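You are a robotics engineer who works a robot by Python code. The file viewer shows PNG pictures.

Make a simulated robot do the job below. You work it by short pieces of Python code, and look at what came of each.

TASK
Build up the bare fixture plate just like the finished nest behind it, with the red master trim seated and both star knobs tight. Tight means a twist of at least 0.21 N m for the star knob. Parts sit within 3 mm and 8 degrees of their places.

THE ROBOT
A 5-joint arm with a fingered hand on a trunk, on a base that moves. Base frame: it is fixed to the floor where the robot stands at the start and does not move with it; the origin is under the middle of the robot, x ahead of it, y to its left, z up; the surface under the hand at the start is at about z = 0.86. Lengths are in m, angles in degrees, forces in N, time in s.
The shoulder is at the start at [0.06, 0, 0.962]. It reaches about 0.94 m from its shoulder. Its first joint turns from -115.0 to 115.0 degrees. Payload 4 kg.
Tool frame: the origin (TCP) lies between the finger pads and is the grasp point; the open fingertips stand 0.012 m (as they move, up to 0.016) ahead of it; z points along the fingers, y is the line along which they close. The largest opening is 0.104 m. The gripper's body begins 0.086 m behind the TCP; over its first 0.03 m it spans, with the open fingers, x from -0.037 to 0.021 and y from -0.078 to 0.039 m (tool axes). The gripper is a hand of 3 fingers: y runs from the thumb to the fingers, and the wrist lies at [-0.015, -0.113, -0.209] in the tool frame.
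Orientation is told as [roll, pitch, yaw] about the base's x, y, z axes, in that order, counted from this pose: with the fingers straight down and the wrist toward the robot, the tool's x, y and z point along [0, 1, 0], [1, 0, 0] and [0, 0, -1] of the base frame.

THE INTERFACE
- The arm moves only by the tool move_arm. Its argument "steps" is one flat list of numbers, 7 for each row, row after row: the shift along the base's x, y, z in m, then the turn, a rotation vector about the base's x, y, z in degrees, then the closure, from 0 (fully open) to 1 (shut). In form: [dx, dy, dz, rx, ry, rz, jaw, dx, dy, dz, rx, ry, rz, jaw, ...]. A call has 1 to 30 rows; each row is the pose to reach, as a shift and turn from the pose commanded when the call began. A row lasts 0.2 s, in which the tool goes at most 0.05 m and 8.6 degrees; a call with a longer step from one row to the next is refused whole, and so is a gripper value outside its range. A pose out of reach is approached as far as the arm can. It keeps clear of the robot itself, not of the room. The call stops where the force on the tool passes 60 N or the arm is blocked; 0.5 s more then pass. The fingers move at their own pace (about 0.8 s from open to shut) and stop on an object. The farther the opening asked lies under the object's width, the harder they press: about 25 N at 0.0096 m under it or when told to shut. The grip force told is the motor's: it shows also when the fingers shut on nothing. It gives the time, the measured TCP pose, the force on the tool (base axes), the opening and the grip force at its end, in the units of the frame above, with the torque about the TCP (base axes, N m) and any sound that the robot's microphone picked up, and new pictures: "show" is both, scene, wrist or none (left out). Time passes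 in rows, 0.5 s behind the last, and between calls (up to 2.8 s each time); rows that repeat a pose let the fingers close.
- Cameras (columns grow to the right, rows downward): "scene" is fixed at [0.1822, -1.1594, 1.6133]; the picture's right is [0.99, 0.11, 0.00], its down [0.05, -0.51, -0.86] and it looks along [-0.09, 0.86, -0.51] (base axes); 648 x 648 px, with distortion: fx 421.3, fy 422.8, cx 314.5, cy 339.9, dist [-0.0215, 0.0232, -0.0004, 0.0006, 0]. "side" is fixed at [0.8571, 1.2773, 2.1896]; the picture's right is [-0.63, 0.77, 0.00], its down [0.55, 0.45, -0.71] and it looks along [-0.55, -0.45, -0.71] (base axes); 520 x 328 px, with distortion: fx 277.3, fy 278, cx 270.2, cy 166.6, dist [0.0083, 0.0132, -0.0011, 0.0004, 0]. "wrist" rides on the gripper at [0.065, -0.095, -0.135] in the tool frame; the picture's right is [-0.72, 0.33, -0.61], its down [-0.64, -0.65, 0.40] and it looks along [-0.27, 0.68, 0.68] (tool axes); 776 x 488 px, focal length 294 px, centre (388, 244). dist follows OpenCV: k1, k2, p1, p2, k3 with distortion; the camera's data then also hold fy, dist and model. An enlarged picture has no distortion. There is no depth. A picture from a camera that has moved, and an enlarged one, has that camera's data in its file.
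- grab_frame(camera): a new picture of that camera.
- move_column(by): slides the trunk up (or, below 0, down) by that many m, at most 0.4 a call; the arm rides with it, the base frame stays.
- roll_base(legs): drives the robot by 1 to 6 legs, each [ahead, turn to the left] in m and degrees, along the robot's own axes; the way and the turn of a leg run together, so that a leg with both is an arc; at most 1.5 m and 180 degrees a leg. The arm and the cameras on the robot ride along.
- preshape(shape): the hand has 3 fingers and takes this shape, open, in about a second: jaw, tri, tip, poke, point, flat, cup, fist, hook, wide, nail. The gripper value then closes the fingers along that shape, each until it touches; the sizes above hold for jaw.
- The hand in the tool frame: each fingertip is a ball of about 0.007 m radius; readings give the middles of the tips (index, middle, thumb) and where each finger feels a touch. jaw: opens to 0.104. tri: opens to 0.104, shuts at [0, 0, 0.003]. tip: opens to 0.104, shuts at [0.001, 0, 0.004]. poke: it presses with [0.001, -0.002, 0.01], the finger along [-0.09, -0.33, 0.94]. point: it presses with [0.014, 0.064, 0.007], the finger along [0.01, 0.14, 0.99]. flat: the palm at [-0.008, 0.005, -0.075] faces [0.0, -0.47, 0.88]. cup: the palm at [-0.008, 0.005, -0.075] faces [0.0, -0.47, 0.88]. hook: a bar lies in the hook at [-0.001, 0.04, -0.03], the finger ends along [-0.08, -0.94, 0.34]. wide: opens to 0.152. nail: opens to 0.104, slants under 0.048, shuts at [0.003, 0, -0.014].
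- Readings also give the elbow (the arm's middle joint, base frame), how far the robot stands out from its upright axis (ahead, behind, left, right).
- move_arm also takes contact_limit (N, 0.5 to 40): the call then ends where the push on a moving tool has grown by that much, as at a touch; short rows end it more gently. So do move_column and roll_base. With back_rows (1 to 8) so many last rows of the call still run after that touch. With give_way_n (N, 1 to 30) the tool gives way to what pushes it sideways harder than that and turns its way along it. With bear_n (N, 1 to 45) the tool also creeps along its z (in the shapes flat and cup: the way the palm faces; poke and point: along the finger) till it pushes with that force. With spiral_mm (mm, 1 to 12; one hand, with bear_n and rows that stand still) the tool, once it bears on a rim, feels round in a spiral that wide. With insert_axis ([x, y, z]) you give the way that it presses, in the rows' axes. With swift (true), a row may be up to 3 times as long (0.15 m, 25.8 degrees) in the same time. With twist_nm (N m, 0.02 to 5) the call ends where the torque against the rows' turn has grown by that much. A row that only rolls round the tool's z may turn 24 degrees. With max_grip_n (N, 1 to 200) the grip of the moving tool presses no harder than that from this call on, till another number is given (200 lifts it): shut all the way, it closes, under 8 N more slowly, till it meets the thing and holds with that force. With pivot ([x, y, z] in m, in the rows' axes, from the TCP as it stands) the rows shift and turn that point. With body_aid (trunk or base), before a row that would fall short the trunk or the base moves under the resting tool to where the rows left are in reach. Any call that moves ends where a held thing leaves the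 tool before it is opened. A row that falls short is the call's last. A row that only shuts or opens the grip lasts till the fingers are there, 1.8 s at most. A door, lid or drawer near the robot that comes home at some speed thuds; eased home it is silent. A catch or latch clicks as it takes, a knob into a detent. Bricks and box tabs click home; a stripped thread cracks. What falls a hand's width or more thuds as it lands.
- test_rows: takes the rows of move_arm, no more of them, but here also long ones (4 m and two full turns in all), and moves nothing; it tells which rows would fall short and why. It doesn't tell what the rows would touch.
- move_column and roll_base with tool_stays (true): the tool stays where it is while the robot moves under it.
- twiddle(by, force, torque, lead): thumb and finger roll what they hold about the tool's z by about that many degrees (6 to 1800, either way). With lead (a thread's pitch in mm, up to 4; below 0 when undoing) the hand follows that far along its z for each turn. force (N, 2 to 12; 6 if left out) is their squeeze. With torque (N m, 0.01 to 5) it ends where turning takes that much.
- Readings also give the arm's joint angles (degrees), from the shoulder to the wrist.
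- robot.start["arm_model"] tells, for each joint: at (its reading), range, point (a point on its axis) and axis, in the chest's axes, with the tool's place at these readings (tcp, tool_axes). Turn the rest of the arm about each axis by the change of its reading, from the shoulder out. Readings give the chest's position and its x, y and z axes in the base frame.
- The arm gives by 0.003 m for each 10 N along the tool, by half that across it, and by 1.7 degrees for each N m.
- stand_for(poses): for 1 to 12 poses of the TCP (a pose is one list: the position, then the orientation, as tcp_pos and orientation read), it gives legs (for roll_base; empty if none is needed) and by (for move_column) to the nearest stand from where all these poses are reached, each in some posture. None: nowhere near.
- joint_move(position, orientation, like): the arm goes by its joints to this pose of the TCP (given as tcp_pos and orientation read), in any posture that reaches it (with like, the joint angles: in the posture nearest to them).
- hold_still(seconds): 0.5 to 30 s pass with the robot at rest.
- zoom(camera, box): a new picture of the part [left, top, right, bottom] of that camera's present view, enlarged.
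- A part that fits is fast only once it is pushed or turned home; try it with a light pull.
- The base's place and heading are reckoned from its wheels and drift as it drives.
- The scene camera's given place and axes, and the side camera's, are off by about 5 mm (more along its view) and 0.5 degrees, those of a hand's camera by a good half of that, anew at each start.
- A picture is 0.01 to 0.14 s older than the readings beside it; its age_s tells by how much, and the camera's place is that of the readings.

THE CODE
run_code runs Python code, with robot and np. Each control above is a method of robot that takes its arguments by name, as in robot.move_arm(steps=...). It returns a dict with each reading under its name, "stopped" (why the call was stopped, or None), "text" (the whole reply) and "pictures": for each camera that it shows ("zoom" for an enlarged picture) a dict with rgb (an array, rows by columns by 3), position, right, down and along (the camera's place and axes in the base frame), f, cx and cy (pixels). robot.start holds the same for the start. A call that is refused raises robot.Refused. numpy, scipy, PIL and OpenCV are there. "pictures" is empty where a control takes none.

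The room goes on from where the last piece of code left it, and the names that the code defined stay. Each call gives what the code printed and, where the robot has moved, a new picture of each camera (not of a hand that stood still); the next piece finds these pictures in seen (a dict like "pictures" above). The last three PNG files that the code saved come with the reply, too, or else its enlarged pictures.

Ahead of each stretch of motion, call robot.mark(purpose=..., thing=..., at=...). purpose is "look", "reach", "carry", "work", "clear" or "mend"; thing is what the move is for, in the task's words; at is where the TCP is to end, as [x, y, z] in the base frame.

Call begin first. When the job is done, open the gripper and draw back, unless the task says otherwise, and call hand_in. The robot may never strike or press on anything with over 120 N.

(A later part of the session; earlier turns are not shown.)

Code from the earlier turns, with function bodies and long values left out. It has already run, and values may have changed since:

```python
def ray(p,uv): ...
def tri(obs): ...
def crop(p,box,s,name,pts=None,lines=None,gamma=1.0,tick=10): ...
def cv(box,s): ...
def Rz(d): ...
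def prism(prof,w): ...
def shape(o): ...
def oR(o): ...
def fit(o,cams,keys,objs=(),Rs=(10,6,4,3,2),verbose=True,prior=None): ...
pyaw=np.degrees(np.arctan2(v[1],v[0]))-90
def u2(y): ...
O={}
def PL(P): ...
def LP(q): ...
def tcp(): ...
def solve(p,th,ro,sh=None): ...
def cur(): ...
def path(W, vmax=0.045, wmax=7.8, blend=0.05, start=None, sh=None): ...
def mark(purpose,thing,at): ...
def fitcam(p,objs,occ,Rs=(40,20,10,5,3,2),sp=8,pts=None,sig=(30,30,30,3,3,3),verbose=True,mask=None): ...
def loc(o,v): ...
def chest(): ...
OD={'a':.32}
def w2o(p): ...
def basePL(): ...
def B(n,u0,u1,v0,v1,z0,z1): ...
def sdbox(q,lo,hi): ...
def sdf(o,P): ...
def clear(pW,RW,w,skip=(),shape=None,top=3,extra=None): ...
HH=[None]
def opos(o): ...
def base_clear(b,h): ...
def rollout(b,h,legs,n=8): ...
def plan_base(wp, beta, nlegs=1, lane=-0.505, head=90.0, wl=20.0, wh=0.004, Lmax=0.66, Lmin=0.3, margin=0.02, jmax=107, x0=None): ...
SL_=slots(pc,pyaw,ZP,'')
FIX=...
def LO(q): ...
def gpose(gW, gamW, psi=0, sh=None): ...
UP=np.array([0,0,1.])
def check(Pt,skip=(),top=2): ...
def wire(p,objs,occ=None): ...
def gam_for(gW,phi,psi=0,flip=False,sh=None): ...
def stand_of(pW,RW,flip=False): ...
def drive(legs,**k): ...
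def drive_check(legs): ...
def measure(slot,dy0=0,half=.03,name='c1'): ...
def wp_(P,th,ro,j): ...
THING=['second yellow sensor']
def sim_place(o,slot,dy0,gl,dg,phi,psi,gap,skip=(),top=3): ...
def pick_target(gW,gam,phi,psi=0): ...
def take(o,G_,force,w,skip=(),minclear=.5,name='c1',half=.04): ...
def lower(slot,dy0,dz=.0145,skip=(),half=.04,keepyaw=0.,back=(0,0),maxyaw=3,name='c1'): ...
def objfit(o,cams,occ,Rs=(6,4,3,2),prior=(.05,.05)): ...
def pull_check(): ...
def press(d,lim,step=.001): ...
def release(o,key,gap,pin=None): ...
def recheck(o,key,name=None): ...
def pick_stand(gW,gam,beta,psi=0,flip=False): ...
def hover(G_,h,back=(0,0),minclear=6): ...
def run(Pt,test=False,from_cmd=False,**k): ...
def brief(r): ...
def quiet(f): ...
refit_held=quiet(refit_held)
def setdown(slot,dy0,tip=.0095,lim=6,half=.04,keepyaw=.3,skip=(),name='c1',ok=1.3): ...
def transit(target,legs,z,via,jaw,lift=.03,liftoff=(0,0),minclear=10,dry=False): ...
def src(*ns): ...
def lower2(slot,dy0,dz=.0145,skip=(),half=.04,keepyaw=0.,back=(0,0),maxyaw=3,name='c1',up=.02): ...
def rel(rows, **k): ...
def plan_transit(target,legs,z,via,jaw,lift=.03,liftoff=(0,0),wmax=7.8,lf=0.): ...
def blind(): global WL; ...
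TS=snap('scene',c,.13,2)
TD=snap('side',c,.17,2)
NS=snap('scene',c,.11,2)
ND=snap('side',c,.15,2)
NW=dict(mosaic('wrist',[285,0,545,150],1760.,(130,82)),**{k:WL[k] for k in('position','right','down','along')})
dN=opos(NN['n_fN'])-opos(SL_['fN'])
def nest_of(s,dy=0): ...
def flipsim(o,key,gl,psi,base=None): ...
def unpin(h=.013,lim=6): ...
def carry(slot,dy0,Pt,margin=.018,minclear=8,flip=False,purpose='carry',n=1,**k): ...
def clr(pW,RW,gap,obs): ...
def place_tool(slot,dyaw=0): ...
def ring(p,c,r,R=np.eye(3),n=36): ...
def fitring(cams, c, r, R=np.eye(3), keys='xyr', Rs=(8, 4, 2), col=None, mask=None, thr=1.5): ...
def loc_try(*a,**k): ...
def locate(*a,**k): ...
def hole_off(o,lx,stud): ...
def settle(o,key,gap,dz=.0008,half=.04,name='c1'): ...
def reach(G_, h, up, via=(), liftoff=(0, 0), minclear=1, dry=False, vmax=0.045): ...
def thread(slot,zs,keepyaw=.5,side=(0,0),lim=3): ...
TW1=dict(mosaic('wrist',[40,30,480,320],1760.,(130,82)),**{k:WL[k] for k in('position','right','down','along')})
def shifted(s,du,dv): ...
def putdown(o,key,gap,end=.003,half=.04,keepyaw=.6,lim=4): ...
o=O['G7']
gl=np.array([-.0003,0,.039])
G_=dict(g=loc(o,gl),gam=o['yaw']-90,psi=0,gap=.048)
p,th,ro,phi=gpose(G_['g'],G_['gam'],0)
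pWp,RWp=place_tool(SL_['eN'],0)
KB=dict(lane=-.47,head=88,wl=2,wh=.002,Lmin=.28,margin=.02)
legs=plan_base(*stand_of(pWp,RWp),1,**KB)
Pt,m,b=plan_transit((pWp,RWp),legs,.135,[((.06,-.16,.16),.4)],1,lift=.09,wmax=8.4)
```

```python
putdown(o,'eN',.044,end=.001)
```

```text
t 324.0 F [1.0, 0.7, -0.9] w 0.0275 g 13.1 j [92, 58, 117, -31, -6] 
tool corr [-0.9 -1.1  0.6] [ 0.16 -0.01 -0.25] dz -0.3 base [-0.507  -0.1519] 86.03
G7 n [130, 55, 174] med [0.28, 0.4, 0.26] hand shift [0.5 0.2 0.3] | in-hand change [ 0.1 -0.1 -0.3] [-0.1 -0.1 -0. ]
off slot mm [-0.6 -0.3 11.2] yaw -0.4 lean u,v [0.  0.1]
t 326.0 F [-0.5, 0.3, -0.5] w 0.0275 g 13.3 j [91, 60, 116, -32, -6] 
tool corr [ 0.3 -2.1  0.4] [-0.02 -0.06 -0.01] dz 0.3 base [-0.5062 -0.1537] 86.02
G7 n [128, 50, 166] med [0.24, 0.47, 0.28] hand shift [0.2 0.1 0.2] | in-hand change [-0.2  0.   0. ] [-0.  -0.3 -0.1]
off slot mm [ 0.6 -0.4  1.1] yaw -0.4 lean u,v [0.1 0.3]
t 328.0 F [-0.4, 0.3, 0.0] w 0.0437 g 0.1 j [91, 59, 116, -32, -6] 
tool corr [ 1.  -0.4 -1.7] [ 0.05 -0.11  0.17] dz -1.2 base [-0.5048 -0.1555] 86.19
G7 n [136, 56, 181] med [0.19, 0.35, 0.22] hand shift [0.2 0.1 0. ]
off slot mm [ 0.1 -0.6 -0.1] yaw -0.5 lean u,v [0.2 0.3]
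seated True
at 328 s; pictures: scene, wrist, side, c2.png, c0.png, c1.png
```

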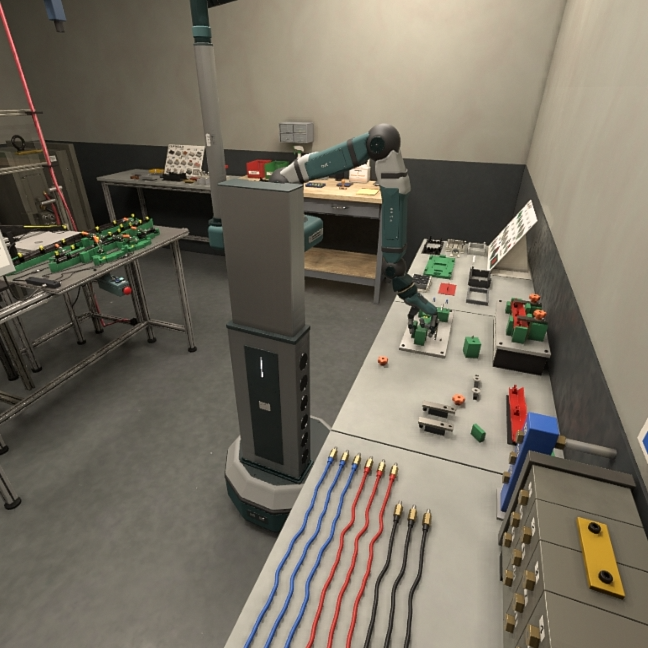

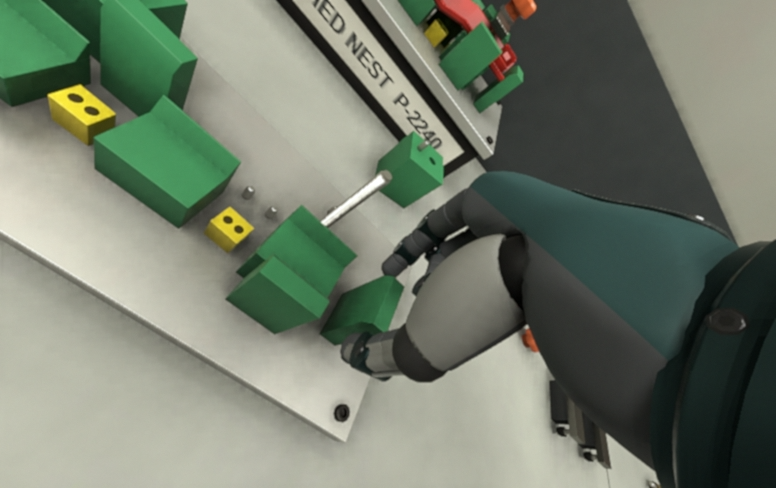

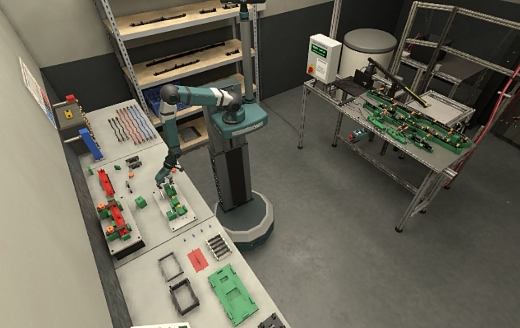

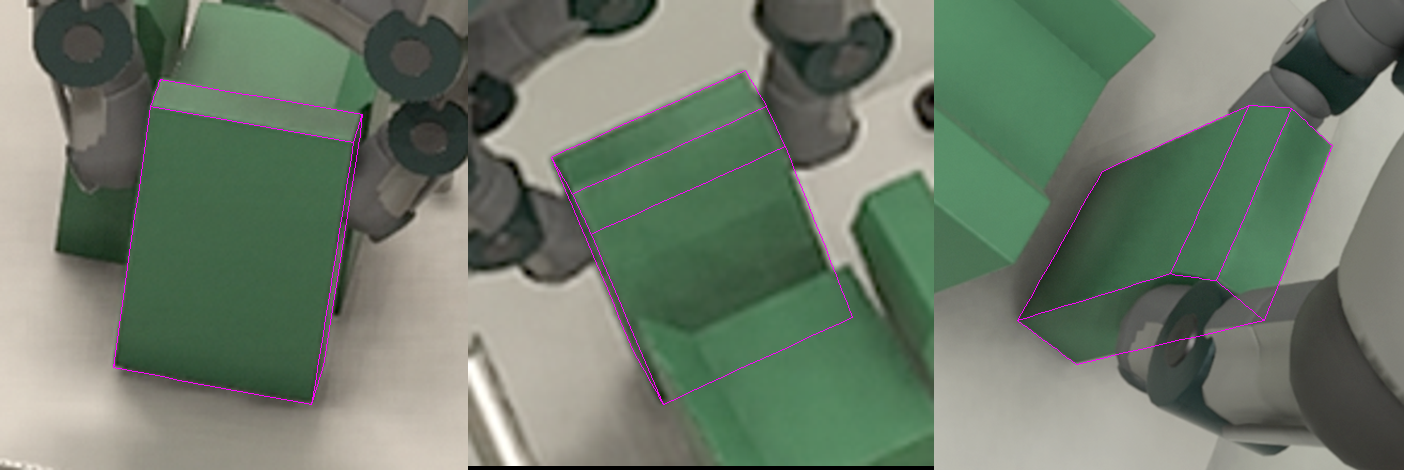

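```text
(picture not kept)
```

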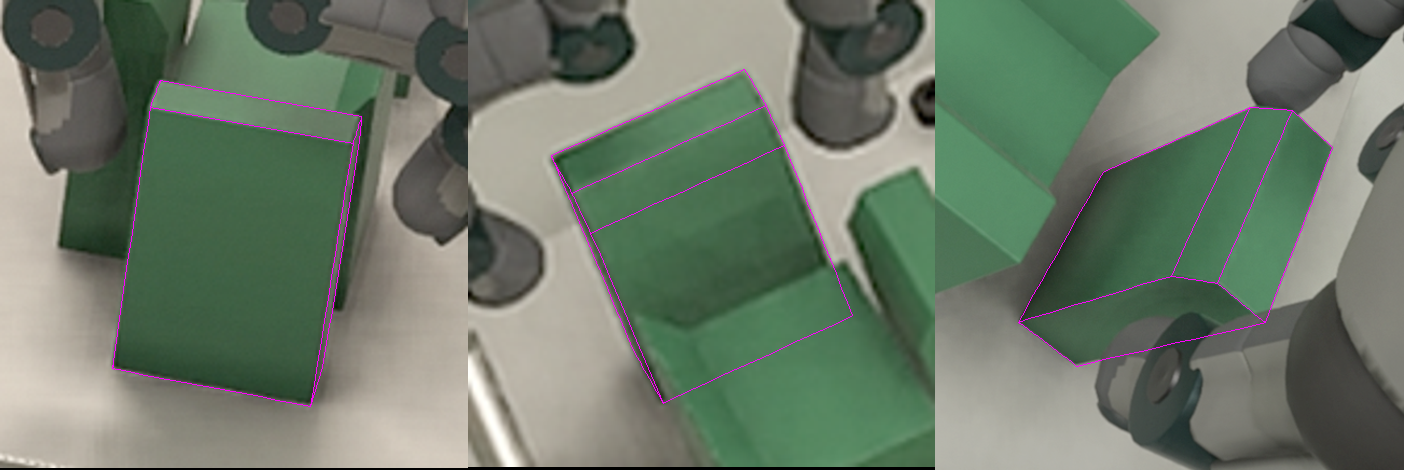

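```python
def shof(b,h): return (w2o(LP([*(np.array(b)+.06*u2(h)[:2]),0]))*[1,1,0]+[0,0,chest()[0][2]],h+pyaw-OD['a'])
o=O['CH']; gl=np.array([0,0,.041]); G_=dict(g=loc(o,gl),gam=o['yaw']-90,psi=0,gap=.056)
p,th,ro,phi1=gpose(G_['g'],G_['gam'],0); print('CH pick lean',phi1,clear(*pick_target(G_['g'],G_['gam'],phi1,0),.056,skip=('CH',)))
g10=O['G10']; gl10=np.array([-.0003,0,.020])
for B1 in(((-.495,-.29),80),((-.495,-.32),80),((-.495,-.26),80)):
    sh=shof(*B1); p,th,ro,ph=gpose(loc(g10,gl10),g10['yaw']-90,0,sh); q=solve(p,th,ro,sh)
    tgp=pick_target(opos(SL_['eP'])+Rz(SL_['eP']['yaw'])@gl10,SL_['eP']['yaw']-90,ph,0); w_,be=stand_of(*tgp,True); vs=w_[1]-(w_[0]+.445)*np.tan(np.radians(be))
    print(B1,'G10 lean',round(ph,1),q[1].round(0),round(q[2],3),clear(*pick_target(loc(g10,gl10),g10['yaw']-90,ph,0),.048,skip=('G10',),top=2),'place beta',round(be,1),'shoulder v',round(vs,3),'r',round((w_[0]+.445)/np.cos(np.radians(be)),3))
    sh2=shof((-.452,vs-.06),84)
    for v_ in(-.06,-.10,-.14,-.18):
        gW=LP([-.118,v_,.041]); ga=gam_for(gW,phi1,0,False,sh); yaw=ga+90
        p,th,ro,ph2=gpose(LP([-.118,v_,.046]),yaw,2,sh2); q2=solve(p,th,ro,sh2)
        w2,be2=stand_of(*pick_target(opos(SL_['cN'])+[0,0,.046],SL_['cN']['yaw'],ph2,2))
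        print('   set v',v_,'yaw',round(yaw-pyaw,1),'repick lean',round(ph2,1),q2[1].round(0),'place beta',round(be2,1),'base v',round(w2[1]-(w2[0]+.49)*np.tan(np.radians(be2))-.06,3),sim_place(o,SL_['cN'],0,np.array([0,0,.05]),0,ph2,2,.052,top=2))
```

```text
CH pick lean -14.256294795942287 [(21.5, 'nplate', 9), (26.3, 'riser', 8), (33.2, 'table', 0)]
((-0.495, -0.29), 80) G10 lean 18.7 [105.  85.  57.  -2.  29.] 0.646 [(12.9, 'table', 0), (22.6, 'trim', 7)] place beta 23.0 shoulder v -0.021 r 0.589
   set v -0.06 yaw 133.2 repick lean 51.7 [  84.   84.   70.   85. -114.] place beta 47.0 base v -0.764 [(2.0, 'SH', 40), (15.6, 'studN', 40)]
   set v -0.1 yaw 127.9 repick lean 47.7 [  91.   82.   72.   82. -117.] place beta 45.4 base v -0.732 [(2.0, 'SH', 40), (15.6, 'studN', 40)]
   set v -0.14 yaw 122.2 repick lean 45.7 [  97.   82.   71.   82. -119.] place beta 44.5 base v -0.713 [(2.0, 'SH', 40), (15.6, 'studN', 40)]
   set v -0.18 yaw 116.2 repick lean 45.2 [ 104.   84.   66.   84. -119.] place beta 44.3 base v -0.71 [(2.0, 'SH', 40), (15.6, 'studN', 40)]
((-0.495, -0.32), 80) G10 lean 20.7 [103.  83.  62.  -7.  32.] 0.633 [(13.0, 'table', 0), (23.2, 'trim', 4)] place beta 25.1 shoulder v -0.037 r 0.599
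   set v -0.06 yaw 137.0 repick lean 49.7 [  81.   83.   72.   82. -115.] place beta 46.2 base v -0.748 [(2.0, 'SH', 40), (15.6, 'studN', 40)]
   set v -0.1 yaw 131.9 repick lean 45.1 [  88.   80.   75.   79. -119.] place beta 44.2 base v -0.709 [(2.0, 'SH', 40), (15.6, 'studN', 40)]
   set v -0.14 yaw 126.5 repick lean 42.4 [  95.   79.   75.   77. -122.] place beta 42.8 base v -0.683 [(2.0, 'SH', 40), (15.6, 'studN', 40)]
   set v -0.18 yaw 120.7 repick lean 41.3 [ 101.   80.   73.   79. -123.] place beta 42.2 base v -0.672 [(2.0, 'SH', 40), (15.6, 'studN', 40)]
((-0.495, -0.26), 80) G10 lean 16.8 [107.  87.  51.   2.  27.] 0.659 [(12.9, 'table', 0), (21.9, 'trim', 7)] place beta 21.0 shoulder v -0.005 r 0.581
   set v -0.06 yaw 129.3 repick lean 55.1 [  86.   87.   65.   89. -111.] place beta 48.2 base v -0.791 [(2.0, 'SH', 40), (15.6, 'studN', 40)]
   set v -0.1 yaw 123.6 repick lean 51.7 [  93.   86.   66.   87. -114.] place beta 47.0 base v -0.765 [(2.0, 'SH', 40), (15.6, 'studN', 40)]
   set v -0.14 yaw 117.7 repick lean 50.3 [ 100.   86.   63.   88. -115.] place beta 46.5 base v -0.754 [(2.0, 'SH', 40), (15.6, 'studN', 40)]
   set v -0.18 yaw 111.5 repick lean 50.7 [ 106.   89.   57.   92. -115.] place beta 46.6 base v -0.757 [(2.0, 'SH', 40), (15.6, 'studN', 40)]
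at 328 s; pictures: none, as the robot has not moved
```

```python
print(TW1['rgb'].shape); crop(TW1,[0,150,1900,950],.74,'c1',gamma=.65,tick=20)
crop(TS,[300,90,480,330],4.2,'c2',gamma=.7,tick=10); crop(TD,[220,150,400,420],3.8,'c3',gamma=.7,tick=10)
```

```text
(1736, 2636, 3)
at 328 s; pictures: c1.png, c2.png, c3.png
```

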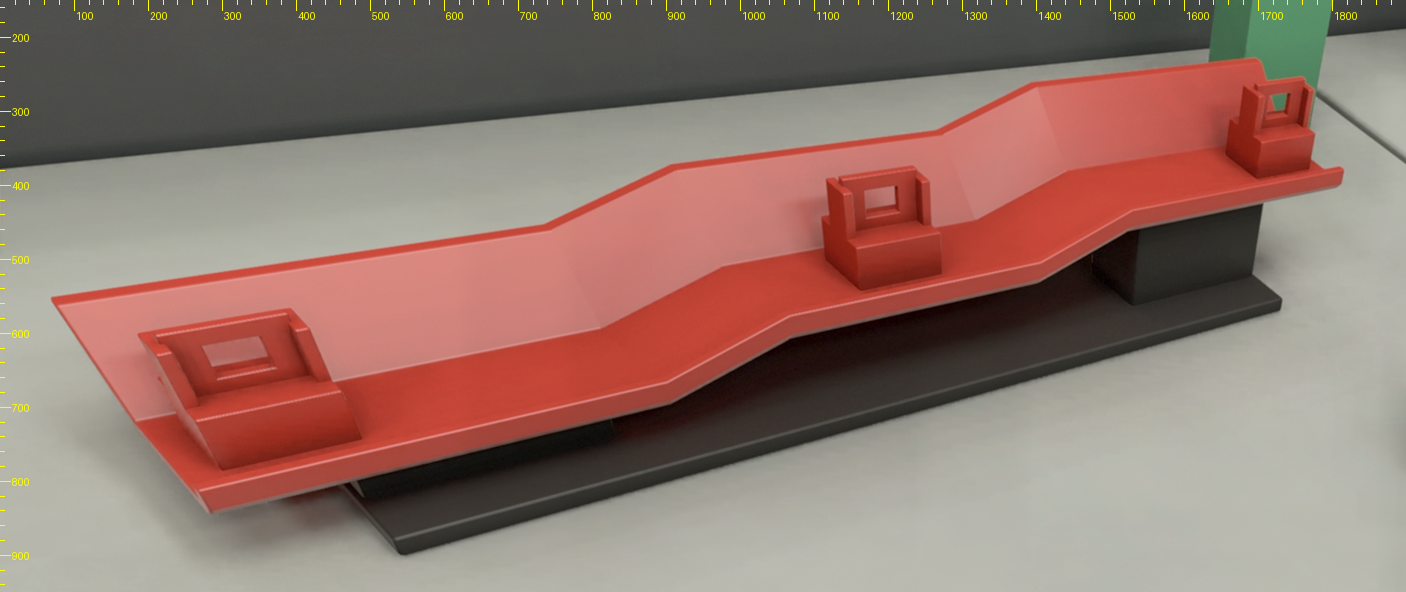

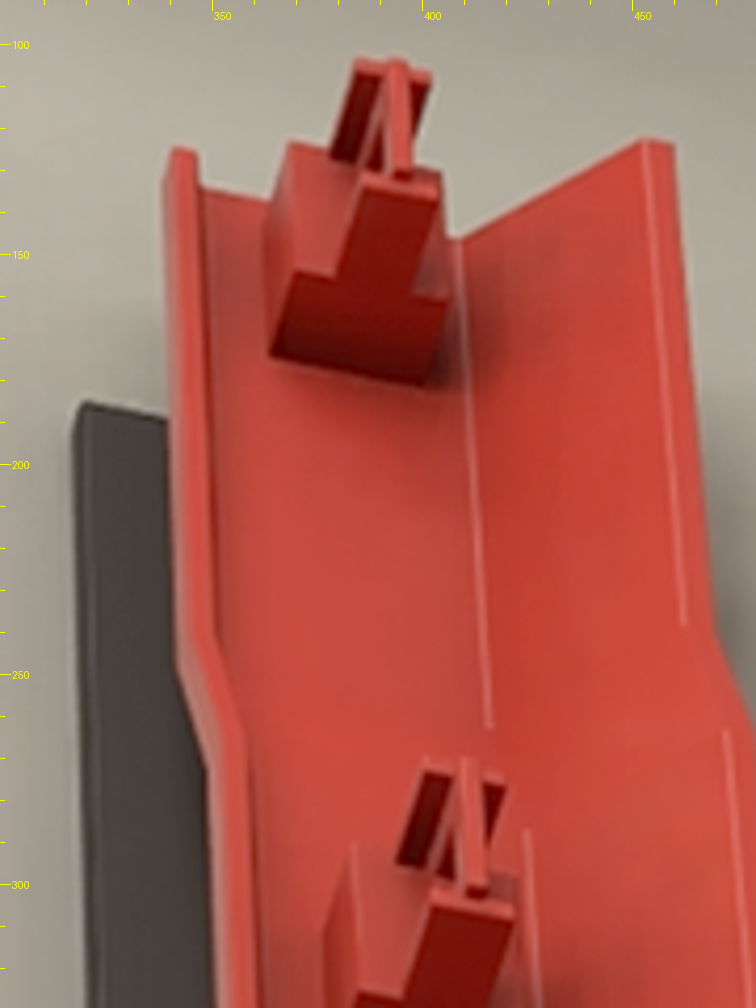

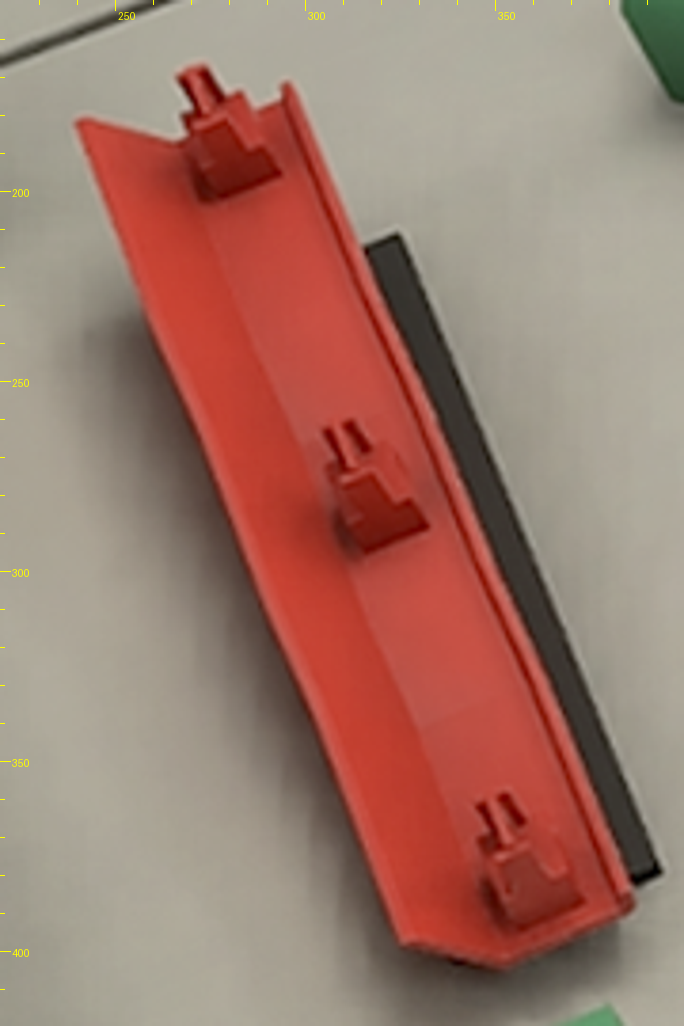

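```python
w_=cv([0,150,1900,950],.74); s_=cv([300,90,480,330],4.2); d_=cv([220,150,400,420],3.8); s2=cv([0,0,860,859],1000/860)
obs={'A':[(TS,s_(674,144)),(TD,d_(401,944)),(TW1,w_(51,298))],'A2':[(TS,s_(645,139)),(TD,d_(412,941)),(TW1,w_(57,304))],'B':[(TS,s_(459,240)),(TD,d_(497,958)),(TW1,w_(136,420))],
'C':[(TS,s_(173,148)),(TD,d_(630,899)),(TW1,w_(200,490))],'C2':[(TS,s_(163,185)),(TD,d_(634,909)),(TW1,w_(211,513))],'D':[(TS,s2(429,637)),(TD,d_(290,82)),(TW1,w_(1343,171))],
'E':[(TD,d_(76,120)),(TW1,w_(1256,58))],'Mf+':[(TD,d_(430,524)),(TW1,w_(862,291))],'Mf-':[(TS,s2(441,403)),(TW1,w_(941,272))],'Mt+':[(TS,s_(468,762)),(TW1,w_(840,175))],'Mt-':[(TS,s_(477,890)),(TW1,w_(912,167))],
'Pf-':[(TS,s_(270,355)),(TW1,w_(361,438))],'Pt-':[(TS,s_(403,172)),(TW1,w_(290,310))],'Pb-':[(TS,s_(293,272)),(TW1,w_(341,391))],'St':[(TS,s_(84,402)),(TD,d_(660,868)),(TW1,w_(396,540))]}
for k,v in obs.items():
    Xk,e=tri(v); s=''
    if len(v)==3: s=(PL(tri(v[:2])[0])*1e3).round(1)
    print(k,(PL(Xk)*1e3).round(1),(np.array(e)*1e3).round(1),s)
```

```text
A [ 298.7 -284.6   27.1] [0.2 0.8 0.9] [ 298.8 -285.3   27.5]
A2 [ 296.8 -284.5   27. ] [0.1 0.7 0.6] [ 296.9 -285.1   27.2]
B [ 286.1 -284.8   13.8] [0.6 1.4 1. ] [ 286.2 -285.8   14.3]
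C [ 262.9 -284.    16.4] [0.2 0.2 0.1] [ 262.9 -283.9   16.4]
C2 [ 263.  -284.2   12.7] [0.2 0.8 0.7] [ 263.1 -284.6   13. ]
D [ 262.5 -523.8   32.2] [0.3 1.3 1.3] [ 262.3 -524.8   33.1]
E [ 298.5 -524.3   42.4] [1.3 1.3] 
Mf+ [ 269.6 -395.2   22.1] [1.2 1.2] 
Mf- [ 270.3 -412.7   21.3] [0.3 0.3] 
Mt+ [ 276.1 -396.    41.3] [0.1 0.1] 
Mt- [ 276.3 -411.2   40.7] [0. 0.] 
Pf- [ 270.4 -306.8   13.3] [0.1 0.1] 
Pt- [ 276.  -306.2   33.4] [0. 0.] 
Pb- [ 270.3 -307.    22.2] [0.1 0.1] 
St [ 258.3 -303.3    2.5] [0.3 0.3 0.3] [ 258.3 -303.5    2.7]
at 328 s; pictures: none, as the robot has not moved
```

```python
_shape0=shape; _sdf0=sdf
def shape(o): return o['mesh'] if o['k']=='mesh' else _shape0(o)
def sdf(o,P):
    if o['k']!='mesh': return _sdf0(o,P)
    q=(P-opos(o))@oR(o); return np.min([sdbox(q,np.array(lo),np.array(hi)) for lo,hi in o['boxes']],0)
def join(ms):
    V=[];F=[]
    for v,f in ms: F+=[[i+len(V) for i in g] for g in f]; V+=list(v)
    return np.array(V),F
def boxm(lo,hi):
    V,F=prism([(lo[0],lo[2]),(hi[0],lo[2]),(hi[0],hi[2]),(lo[0],hi[2])],hi[1]-lo[1]); V=V+[0,(hi[1]+lo[1])/2,0]; return V,F
def trim_mesh(y1=51.,y2=29.,xf=5.3,xt=16.2,zt=15.2,zl=4.7,tf=1.8,xc=-4.5,yt=106.):
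    prof=np.array([(-18,0),(xf+1.0,0),(18,zt),(xt,zt),(xf,tf),(-16.2,tf),(-16.2,zl),(-18,zl)],float); st=[(-120,16),(-y1,16),(-y2,8),(y2,8),(y1,0),(120,0)]; n=len(prof)
    V=np.array([[x,y,z+dz] for y,dz in st for x,z in prof]); F=[list(range(n)),list(range(len(V)-1,len(V)-n-1,-1))]
    for s in range(len(st)-1): F+=[[s*n+i,s*n+i+n,s*n+(i+1)%n+n,s*n+(i+1)%n] for i in range(n)]
    ms=[(V,F)]; bx=[]
    for y,dz in((-yt,16),(0,8),(yt,0)):
        b1=([xc-6,y-9,dz+tf],[xc+6,y+9,dz+tf+8.8]); ms.append(boxm(*b1)); bx+=[b1,([xc-3,y-9,dz+tf+8.8],[xc+3,y+9,dz+tf+19.8])]
        ms.append(boxm([xc-.7,y-7.6,dz+tf+8.8],[xc+.7,y+7.6,dz+tf+19.8]))
    for (ya,za),(yb,zb) in zip(st[:-1],st[1:]):
        for k in range(1 if za==zb else 4):
            m_=1 if za==zb else 4; y_a=ya+(yb-ya)*k/m_; y_b=ya+(yb-ya)*(k+1)/m_; z_=za+(zb-za)*(k+.5)/m_
            bx+=[([-18,y_a,z_],[xf+1,y_b,z_+tf]),([-18,y_a,z_],[-16.2,y_b,z_+zl])]+[([xf+(xt-xf)*i/5,y_a,z_+zt*i/5],[xf+(xt-xf)*(i+1)/5+1.5,y_b,z_+zt*(i+1)/5]) for i in range(5)]
    V,F=join(ms); return (V*1e-3,F),[(np.array(a)*1e-3,np.array(b)*1e-3) for a,b in bx]
mesh,bx=trim_mesh(); c=LP([.28075,-.404,.0118]); TR=dict(n='TR',k='mesh',col='r',mesh=mesh,boxes=bx,x=c[0],y=c[1],z=c[2],yaw=pyaw,h=.02,rx=0,ry=0)
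hh=HH[0]; HH[0]=None
fit(TR,[TS,TD],['x','y','z','yaw'],[],Rs=(6,4,3,2)); print((PL(opos(TR))*1e3).round(1),TR['yaw']-pyaw)
TW1f=fitcam(TW1,[TR,O['G10'],O['G11']],[TR],Rs=(24,12,6,3),sig=(5,5,5,.5,.5,.5))
for nm,pts,xl in(('lip',[(668,382),(790,316),(1041,264),(1131,211)],-.018),('flange',[(548,226),(671,165),(938,130),(1032,83)],.018)):
    for q in pts:
        d=ray(TW1f,w_(*q))@oR(TR); c=(TW1f['position']-opos(TR))@oR(TR); print(nm,((c+d*(xl-c[0])/d[0])*1e3).round(1))
crop(TW1f,[0,150,1900,950],.74,'c1',gamma=.65,tick=0,lines=wire(TW1f,[TR])); crop(TS,[300,90,520,600],2.2,'c2',gamma=.7,tick=0,lines=wire(TS,[TR])); crop(TD,[220,150,400,420],3.8,'c3',gamma=.7,tick=0,lines=wire(TD,[TR])); HH[0]=hh
```

```text
TR x=624.7 y=-268.7 z=873.1 yaw=-14.8 | n [659, 419] med 0.41
[ 280.5 -405.    12.3] 0.00018326958221592804
cam shift [-2.41 -0.41 -1.47 -0.35 -0.49  0.1 ] n 1428 med 0.98 inl 0.68
lip [-18.   51.7   4.9]
lip [-18.   27.8  12.9]
lip [-18.  -28.2  12.6]
lip [-18.  -51.7  20.9]
flange [18.  51.4 14.8]
flange [18.  28.1 23.1]
flange [ 18.  -28.4  23.2]
flange [ 18.  -52.2  31. ]
at 328 s; pictures: c1.png, c2.png, c3.png
```

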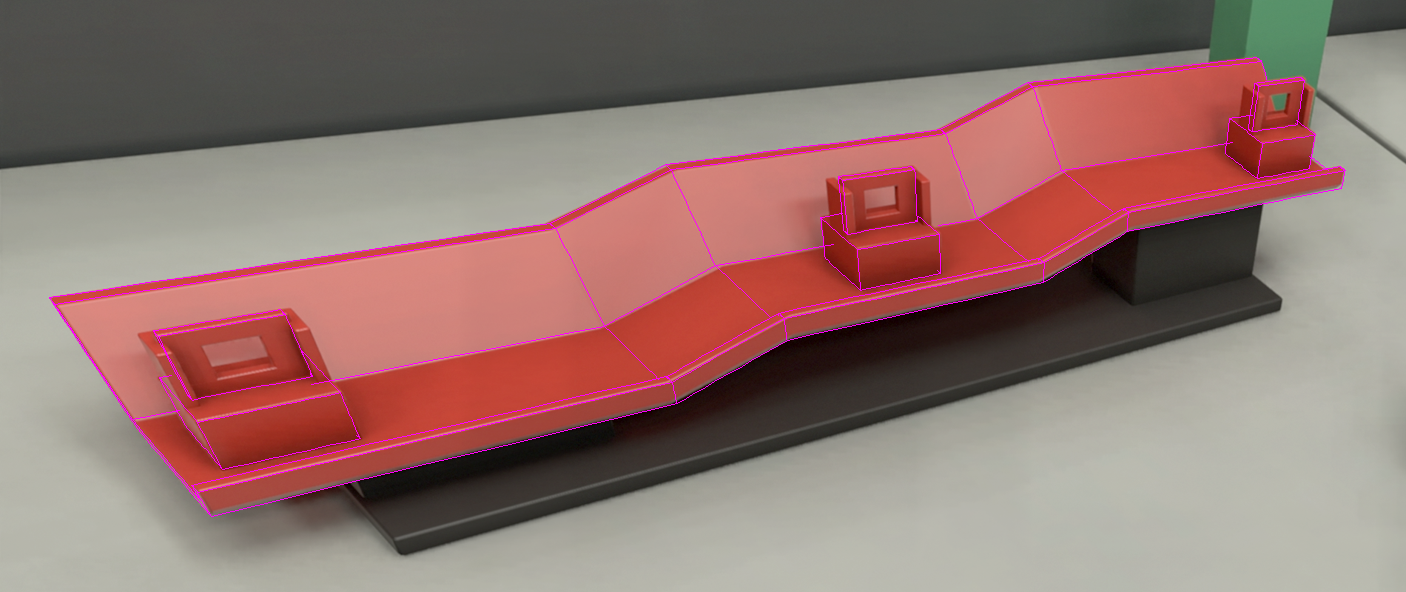

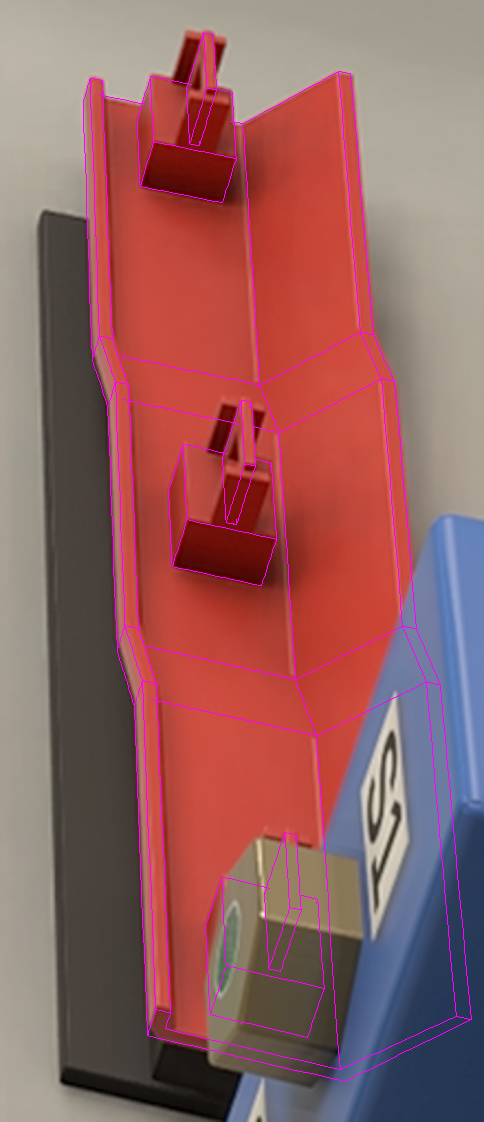

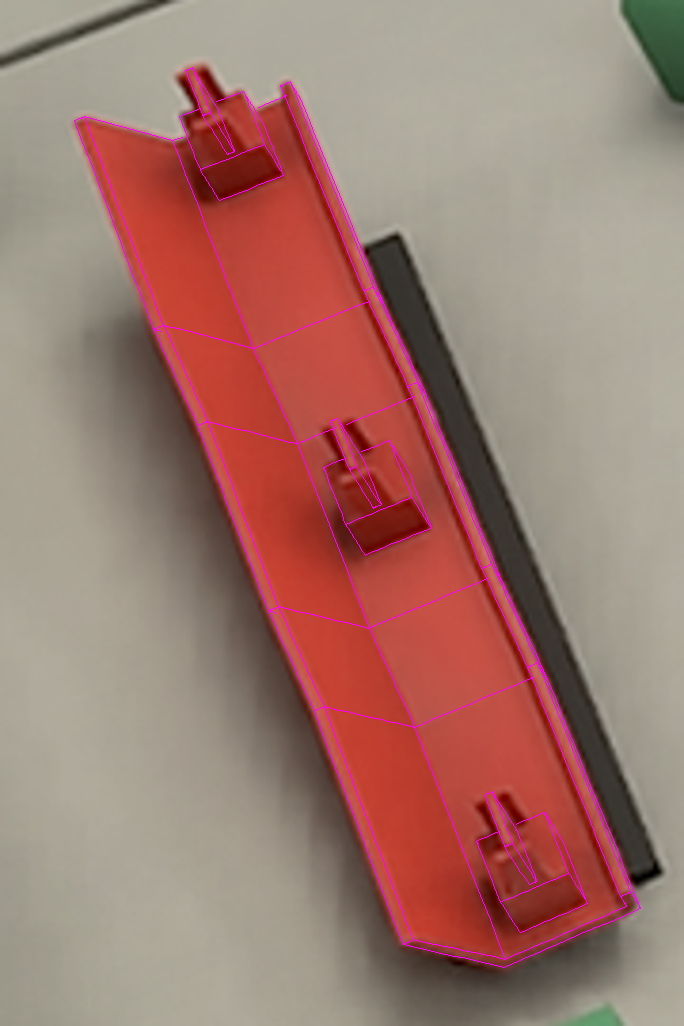

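```python
mesh,bx=trim_mesh(52,28); TR.update(mesh=mesh,boxes=bx); O['TR']=TR; FIX['trim']=B('tstand',.258,.295,-.507,-.303,0,.012)
hh=HH[0]; HH[0]=None
c=LP([-.0148,0,.0294])+dN; NT=dict(TR,n='n_trim',x=c[0],y=c[1],z=c[2],yaw=pyaw); occ=[nest_of(s) for s in SL_.values()]
fit(NT,[NS,ND,NW],['x','y','z','yaw'],occ,Rs=(6,4,3,2)); print((PL(opos(NT)-dN)*1e3).round(1),NT['yaw']-pyaw); HH[0]=hh
crop(NS,[200,150,420,500],2.6,'c1',lines=wire(NS,[NT],occ+[NT]),gamma=.7,tick=0); crop(NW,[0,0,1558,560],.87,'c2',lines=wire(NW,[NT],occ+[NT]),gamma=.6,tick=0)
g=O['G11']; gl11=np.array([0,0,.038])
for B1 in(((-.505,-.62),90),((-.505,-.62),70),((-.503,-.60),60),((-.503,-.56),80)):
    sh=shof(*B1); print(B1,round(base_clear(np.array(B1[0]),B1[1])*1e3))
    for psi in(0,-6,-10):
        p,th,ro,ph=gpose(loc(g,gl11),g['yaw']-180,psi,sh); q=solve(p,th,ro,sh); print('   psi',psi,round(ph,1),q[1].round(0),round(q[2],3),round(solve(p+UP*.1,th,ro,sh)[2],3),clear(*pick_target(loc(g,gl11),g['yaw']-180,ph,psi),.028,skip=('G11',),top=3))
```

```text
n_trim x=723.2 y=123.8 z=960.1 yaw=-14.8 | n [337, 491, 940] med 0.75
[-14.7   0.4  30.5] 0.007383878280283085
((-0.505, -0.62), 90) 27
   psi 0 -3.1 [ 91. 101.  12.  30.  -5.] 0.764 0.741 [(4.1, 'wall', 10), (30.4, 'table', 0), (36.8, 'TR', 45)]
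   psi -6 -3.5 [ 91. 102.  12.  22.  -5.] 0.747 0.722 [(8.3, 'wall', 10), (28.7, 'table', 41), (35.7, 'TR', 46)]
   psi -10 -3.7 [ 91. 103.  12.  17.  -5.] 0.738 0.71 [(11.3, 'wall', 10), (27.2, 'table', 41), (35.0, 'TR', 46)]
((-0.505, -0.62), 70) 16
   psi 0 -2.9 [ 71. 101.  12.  29.  -5.] 0.744 0.72 [(4.1, 'wall', 10), (30.4, 'table', 0), (36.9, 'TR', 45)]
   psi -6 -3.3 [ 71. 103.  12.  22.  -5.] 0.728 0.701 [(8.3, 'wall', 10), (28.7, 'table', 41), (35.8, 'TR', 45)]
   psi -10 -3.5 [ 71. 104.  12.  17.  -5.] 0.718 0.69 [(11.3, 'wall', 10), (27.2, 'table', 41), (35.1, 'TR', 46)]
((-0.503, -0.6), 60) 14
   psi 0 -3.7 [ 62. 102.  12.  29.  -6.] 0.734 0.709 [(4.1, 'wall', 10), (30.4, 'table', 0), (36.6, 'TR', 45)]
   psi -6 -4.2 [ 62. 103.  12.  21.  -6.] 0.717 0.69 [(8.3, 'wall', 10), (28.7, 'table', 41), (35.5, 'TR', 46)]
   psi -10 -4.5 [ 62. 104.  12.  16.  -6.] 0.708 0.679 [(11.3, 'wall', 10), (27.2, 'table', 41), (34.7, 'TR', 46)]
((-0.503, -0.56), 80) 18
   psi 0 -6.0 [ 85. 101.  12.  29. -10.] 0.754 0.731 [(4.2, 'wall', 10), (30.4, 'table', 0), (36.0, 'TR', 45)]
   psi -6 -6.8 [ 85. 103.  12.  22. -10.] 0.738 0.712 [(8.3, 'wall', 10), (28.7, 'table', 41), (34.5, 'TR', 46)]
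   psi -10 -7.3 [ 85. 104.  12.  16. -10.] 0.728 0.7 [(11.3, 'wall', 10), (27.2, 'table', 41), (33.7, 'TR', 46)]
at 328 s; pictures: c1.png, c2.png
```

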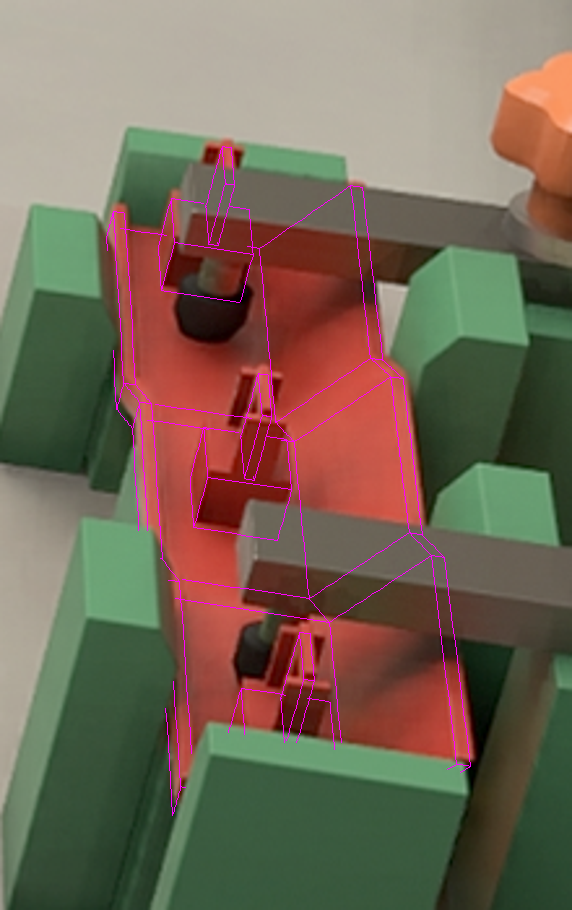

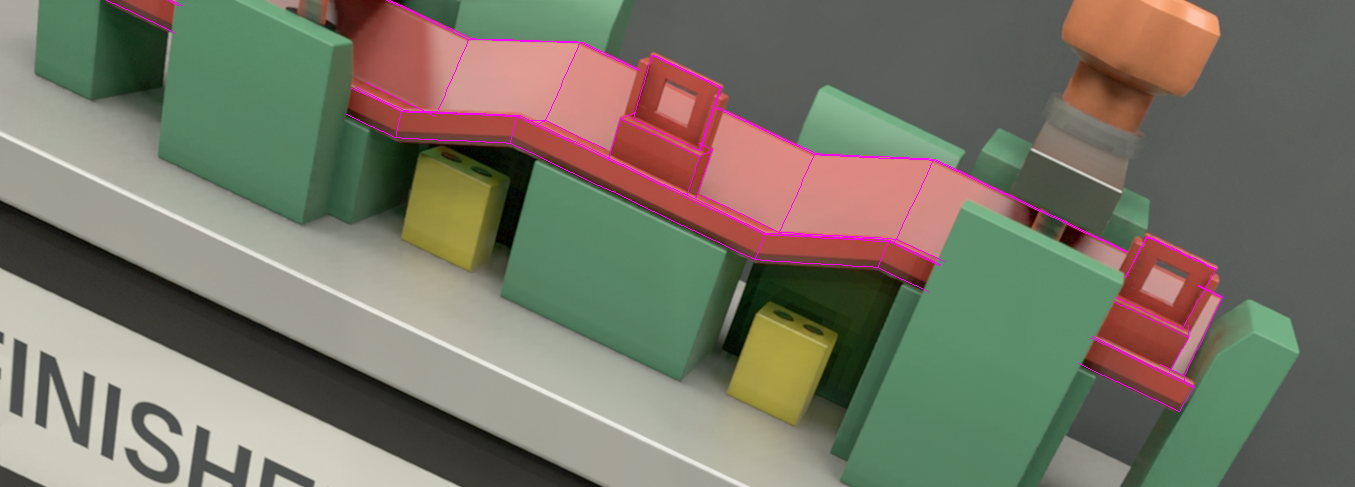

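```python
c=LP([-.0147,0,.0298]); SL_['tr']=dict(TR,n='tr',x=c[0],y=c[1],z=c[2],yaw=pyaw,rx=0,ry=0)
for h_ in(90,80,70,60,50,40,20,0):
    u_=max(u for u in np.arange(-.54,-.40,.001) if base_clear(np.array([u,-.62]),h_)>.02); row=[]
    for dzc in(-.12,-.2):
        s,hh_=shof((u_,-.62),h_); sh=(s+UP*dzc,hh_)
        for psi in(-4,-8,-12):
            p,th,ro,ph=gpose(loc(g,gl11),g['yaw']-180,psi,sh); row.append(round(solve(p,th,ro,sh)[2],3))
    print(h_,round(u_,3),np.array(row))
```

```text
90 -0.499 [0.718 0.706 0.695 0.71  0.697 0.684]
80 -0.506 [0.715 0.703 0.692 0.707 0.693 0.681]
70 -0.51 [0.709 0.697 0.686 0.7   0.687 0.675]
60 -0.506 [0.696 0.683 0.672 0.687 0.674 0.661]
50 -0.498 [0.679 0.667 0.656 0.67  0.657 0.645]
40 -0.496 [0.67  0.658 0.647 0.661 0.648 0.635]
20 -0.47 [0.635 0.623 0.612 0.625 0.612 0.599]
0 -0.459 [0.621 0.609 0.599 0.611 0.598 0.586]
at 328 s; pictures: none, as the robot has not moved
```

```python
o=O['CH']; THING[0]='tall clamp block'; gl=np.array([0,0,.041]); G_=dict(g=loc(o,gl),gam=o['yaw']-90,psi=0,gap=.056)
reach(G_,.03,.06,via=[((.05,-.135,.135),.4)],liftoff=(0,-.002)); r=take(o,G_,15,.040)
```

```text
lean -14.3
clear: G7/4 G7/12 G7/44 G7/56 studN/58 CH/64 nplate/37 CH/24 CH/18 CH/15
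t 330.4 F [-0.6, 0.5, -0.4] w 0.0545 g 0.1 j [88, 68, 83, -10, -23] 
tool corr [-0.1 -2.1 -1.2] [-0.   -0.07  0.07] dz -2.4 base [-0.5046 -0.1583] 86.26
clear: CH/10 CH/8 CH/8 CH/8
t 331.9 F [-0.1, -0.2, 0.1] w 0.0545 g 0.0 j [88, 72, 80, -11, -23] 
tool corr [-0.4  0.2  0.6] [-0.01 -0.03  0.09] dz -1.9 base [-0.5047 -0.1592] 86.35
pinch off target [0.2 0.1 0.6]
t 333.9 F [-0.1, 0.0, 0.1] w 0.0346 g 15.2 j [88, 72, 80, -11, -23] 
    tips [[-0.0002, 0.0234, 0.0044], [-0.0086, -0.0039, -0.0555], [0.0002, -0.0268, 0.0033]]
tool corr [ 0.  -0.1 -0.1] [-0.01 -0.05 -0.01] dz -1.9 base [-0.5048 -0.1592] 86.34
CH n [172, 83, 192] med [0.12, 0.33, 0.4] hand shift [-0.1  0.2  0.2] | in-hand change [-0.5 -0.5  0.3] [ 0.2 -0.3 -0.3]
tips in part [[ -0.2 -24.6  40.4]
 [  0.6  25.6  41.1]]
at 334 s; pictures: scene, wrist, side, c0.png, c1.png
```

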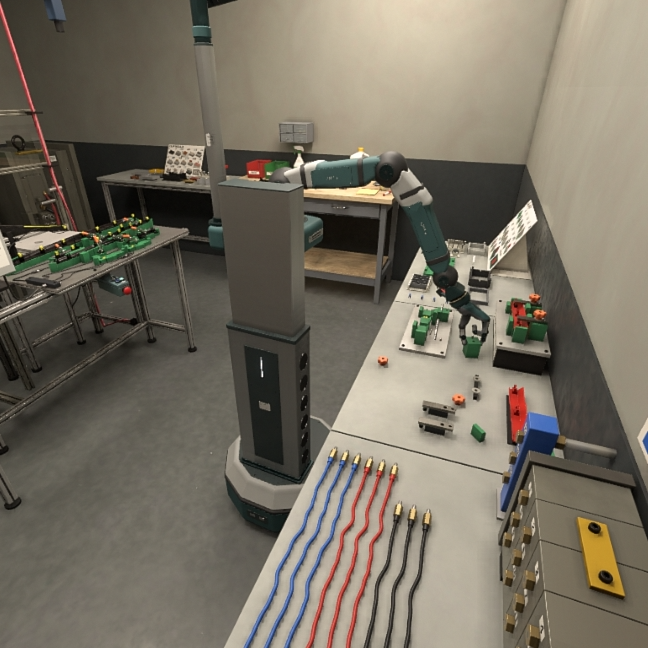

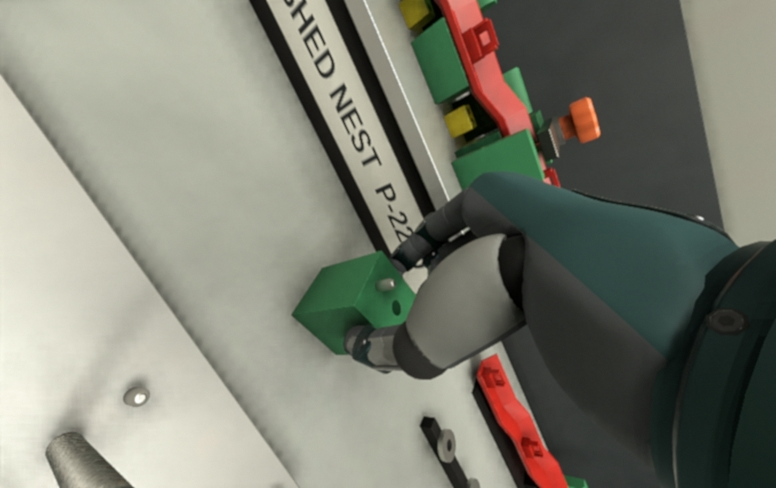

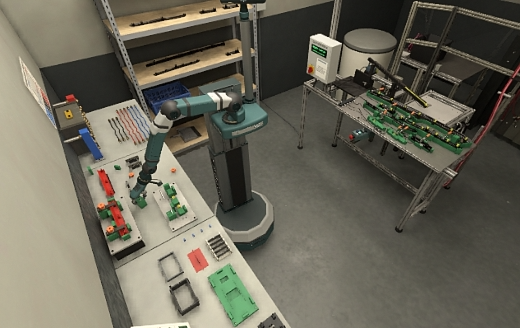

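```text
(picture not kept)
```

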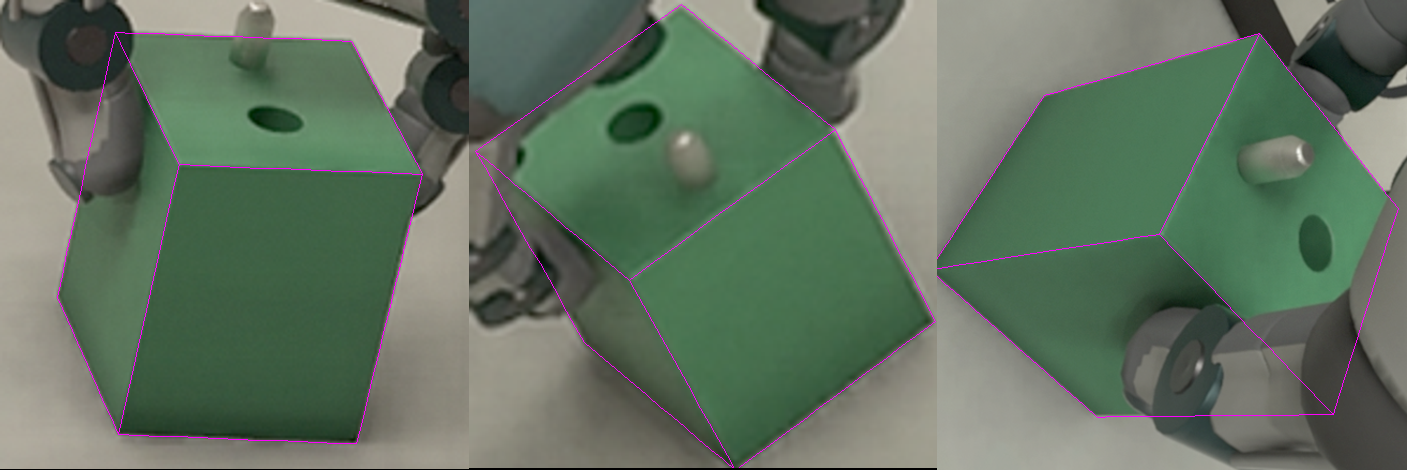

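```python
def plan_pose(bt,ht,nlegs=2,margin=.02,x0=None,tolh=3,tolv=.01):
    from scipy.optimize import minimize
    b0,h0=basePL(); m0=min(margin,base_clear(b0,h0)-.003); bt=np.array(bt)
    end=lambda x:rollout(b0,h0,x.reshape(-1,2)*[1,100])
    def cost(x):
        l=x.reshape(-1,2); b,h=end(x)[-1]; return np.sqrt(l[:,0]**2+(l[:,1]*.55)**2+1e-6).sum()+.02*(((b[0]-bt[0])/.003)**2+((b[1]-bt[1])/tolv)**2+((h-ht)/tolh)**2)
    ineq=lambda x:np.array([base_clear(*t)-min(margin,m0+.003*(i+1)) for i,t in enumerate(end(x))])
    best=None; rs=np.random.RandomState(0)
    for k in range(5):
        xs=np.array(x0,float).reshape(-1,2)/[1,100] if x0 is not None and k==0 else rs.randn(nlegs,2)*.2
        r=minimize(cost,xs.ravel(),method='SLSQP',constraints=[dict(type='ineq',fun=ineq)],options=dict(maxiter=100))
        if ineq(r.x).min()>-1e-3 and(best is None or r.fun<best.fun): best=r
    tr=end(best.x); legs=[[round(float(a),4),round(float(t*100),2)] for a,t in best.x.reshape(-1,2) if abs(a)>.002 or abs(t)>.004]
    print('legs',legs,'end',tr[-1][0].round(3),round(tr[-1][1],1),'clear',round(min(base_clear(*t) for t in tr),3),'cost',round(best.fun,2)); return legs
l2=plan_pose((-.497,-.62),44,2,.018,x0=[[-.48,5],[.02,-47]],tolv=.02); l3=plan_pose((-.497,-.62),44,3,.018,x0=[[-.48,0],[0,-42],[.03,0]],tolv=.02)
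phi1=-14.3; DZC=-.12
for lg in(l2,l3):
  b1,h1=rollout(*basePL(),lg)[-1]; s,hh_=shof(b1,h1); sh=(s+UP*DZC,hh_); p,th,ro,ph=gpose(loc(g,gl11),g['yaw']-180,-5,sh); print('G11 L',solve(p,th,ro,sh)[2])
  s,hh_=shof((-.47,-.08),84); sh2=(s+UP*DZC,hh_)
  for v_ in(-.04,-.08,-.12,-.16,-.20):
    gW=LP([-.118,v_,.041]); ga=gam_for(gW,phi1,0,False,sh); yaw=ga+90
    p,th,ro,ph2=gpose(LP([-.118,v_,.046]),yaw,2,sh2); q2=solve(p,th,ro,sh2)
    w2,be2=stand_of(*pick_target(opos(SL_['cN'])+[0,0,.046],SL_['cN']['yaw'],ph2,2))
    print('   set v',v_,'yaw',round(yaw-pyaw,1),'repick lean',round(ph2,1),q2[1].round(0),'place beta',round(be2,1),'base v',round(w2[1]-(w2[0]+.48)*np.tan(np.radians(be2))-.06,3))
```

```text
legs [[-0.4908, 5.45], [0.0419, -47.15]] end [-0.498 -0.612] 44.6 clear 0.018 cost 0.76
legs [[-0.3002, 8.9], [-0.1917, -22.46], [0.0453, -27.81]] end [-0.497 -0.61 ] 45.0 clear 0.018 cost 0.7
G11 L 0.6717695974957194
   set v -0.04 yaw 165.8 repick lean 11.4 [  83.   47.  107.   62. -161.] place beta 15.4 base v -0.309
   set v -0.08 yaw 163.7 repick lean 7.5 [  90.   47.  107.   62. -167.] place beta 10.2 base v -0.256
   set v -0.12 yaw 161.4 repick lean 4.0 [  97.   47.  106.   62. -173.] place beta 5.6 base v -0.21
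   set v -0.16 yaw 158.8 repick lean 1.2 [ 104.   48.  104.   63. -178.] place beta 1.7 base v -0.171
   set v -0.2 yaw 155.9 repick lean -1.0 [109.  49. 100.  66. 178.] place beta -1.3 base v -0.141
G11 L 0.6716794528654162
   set v -0.04 yaw 165.7 repick lean 11.5 [  83.   47.  107.   62. -161.] place beta 15.5 base v -0.31
   set v -0.08 yaw 163.6 repick lean 7.5 [  90.   47.  107.   62. -167.] place beta 10.4 base v -0.258
   set v -0.12 yaw 161.3 repick lean 4.1 [  97.   47.  106.   62. -173.] place beta 5.7 base v -0.211
   set v -0.16 yaw 158.7 repick lean 1.3 [ 103.   48.  104.   63. -178.] place beta 1.8 base v -0.173
   set v -0.2 yaw 155.8 repick lean -0.8 [109.  49. 100.  66. 179.] place beta -1.2 base v -0.143
at 334 s; pictures: none, as the robot has not moved
```

```python
legs=l2; c0=cur(); s0=np.r_[c0[:3]+UP*.004,c0[3:],1]; spot=LP([-.117,-.05,.041])
Pt=np.r_[[s0],path([wp_(c0[:3]+UP*.09,*c0[3:],1),wp_(LO([.07,-.02,.18]),*c0[3:],1),wp_(LO([-.055,.17,.187]),*c0[3:],1)],blend=.06,start=s0)]; m,b=check(Pt); assert m>2 and not b
mark('carry',THING[0],w2o(spot)); r=run(Pt); assert drive_check(legs)>20; r=drive(legs); locate(True,'c1',Rs=(16,8,4,2)); refit_held(name=None)
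```

```text
clear: table/4 table/26 nplate/42 nplate/59 studN/58 studN/56 studN/65 studP/66 studP/67 studP/68 studP/88 other/101 other/98
t 337.0 F [0.3, 0.3, -1.3] w 0.0338 g 15.4 j [56, 40, 120, -19, -23] 
drive: hand (79.6, 'G3') base [148, 98, 49, 38, 36, 35, 29, 16, 18, 20, 26, 25]
t 342.1 F [0.2, -0.1, -0.9] w 0.0336 g 15.0 j [55, 40, 120, -19, -23] 
    base by wheels [-0.495 -0.587] 43.4
tool corr [-3.3  0.2  3. ] [ 0.26 -0.12  0.01] dz 1.3 base [-0.5001 -0.593 ] 44.44
CH n [217, 87, 193] med [0.14, 0.69, 0.35] hand shift [-0.4  0.  -0.1] | in-hand change [0.3 0.5 0.2] [-0.1  0.2  0.7]
at 342 s; pictures: scene, wrist, side, c0.png, c1.png
```

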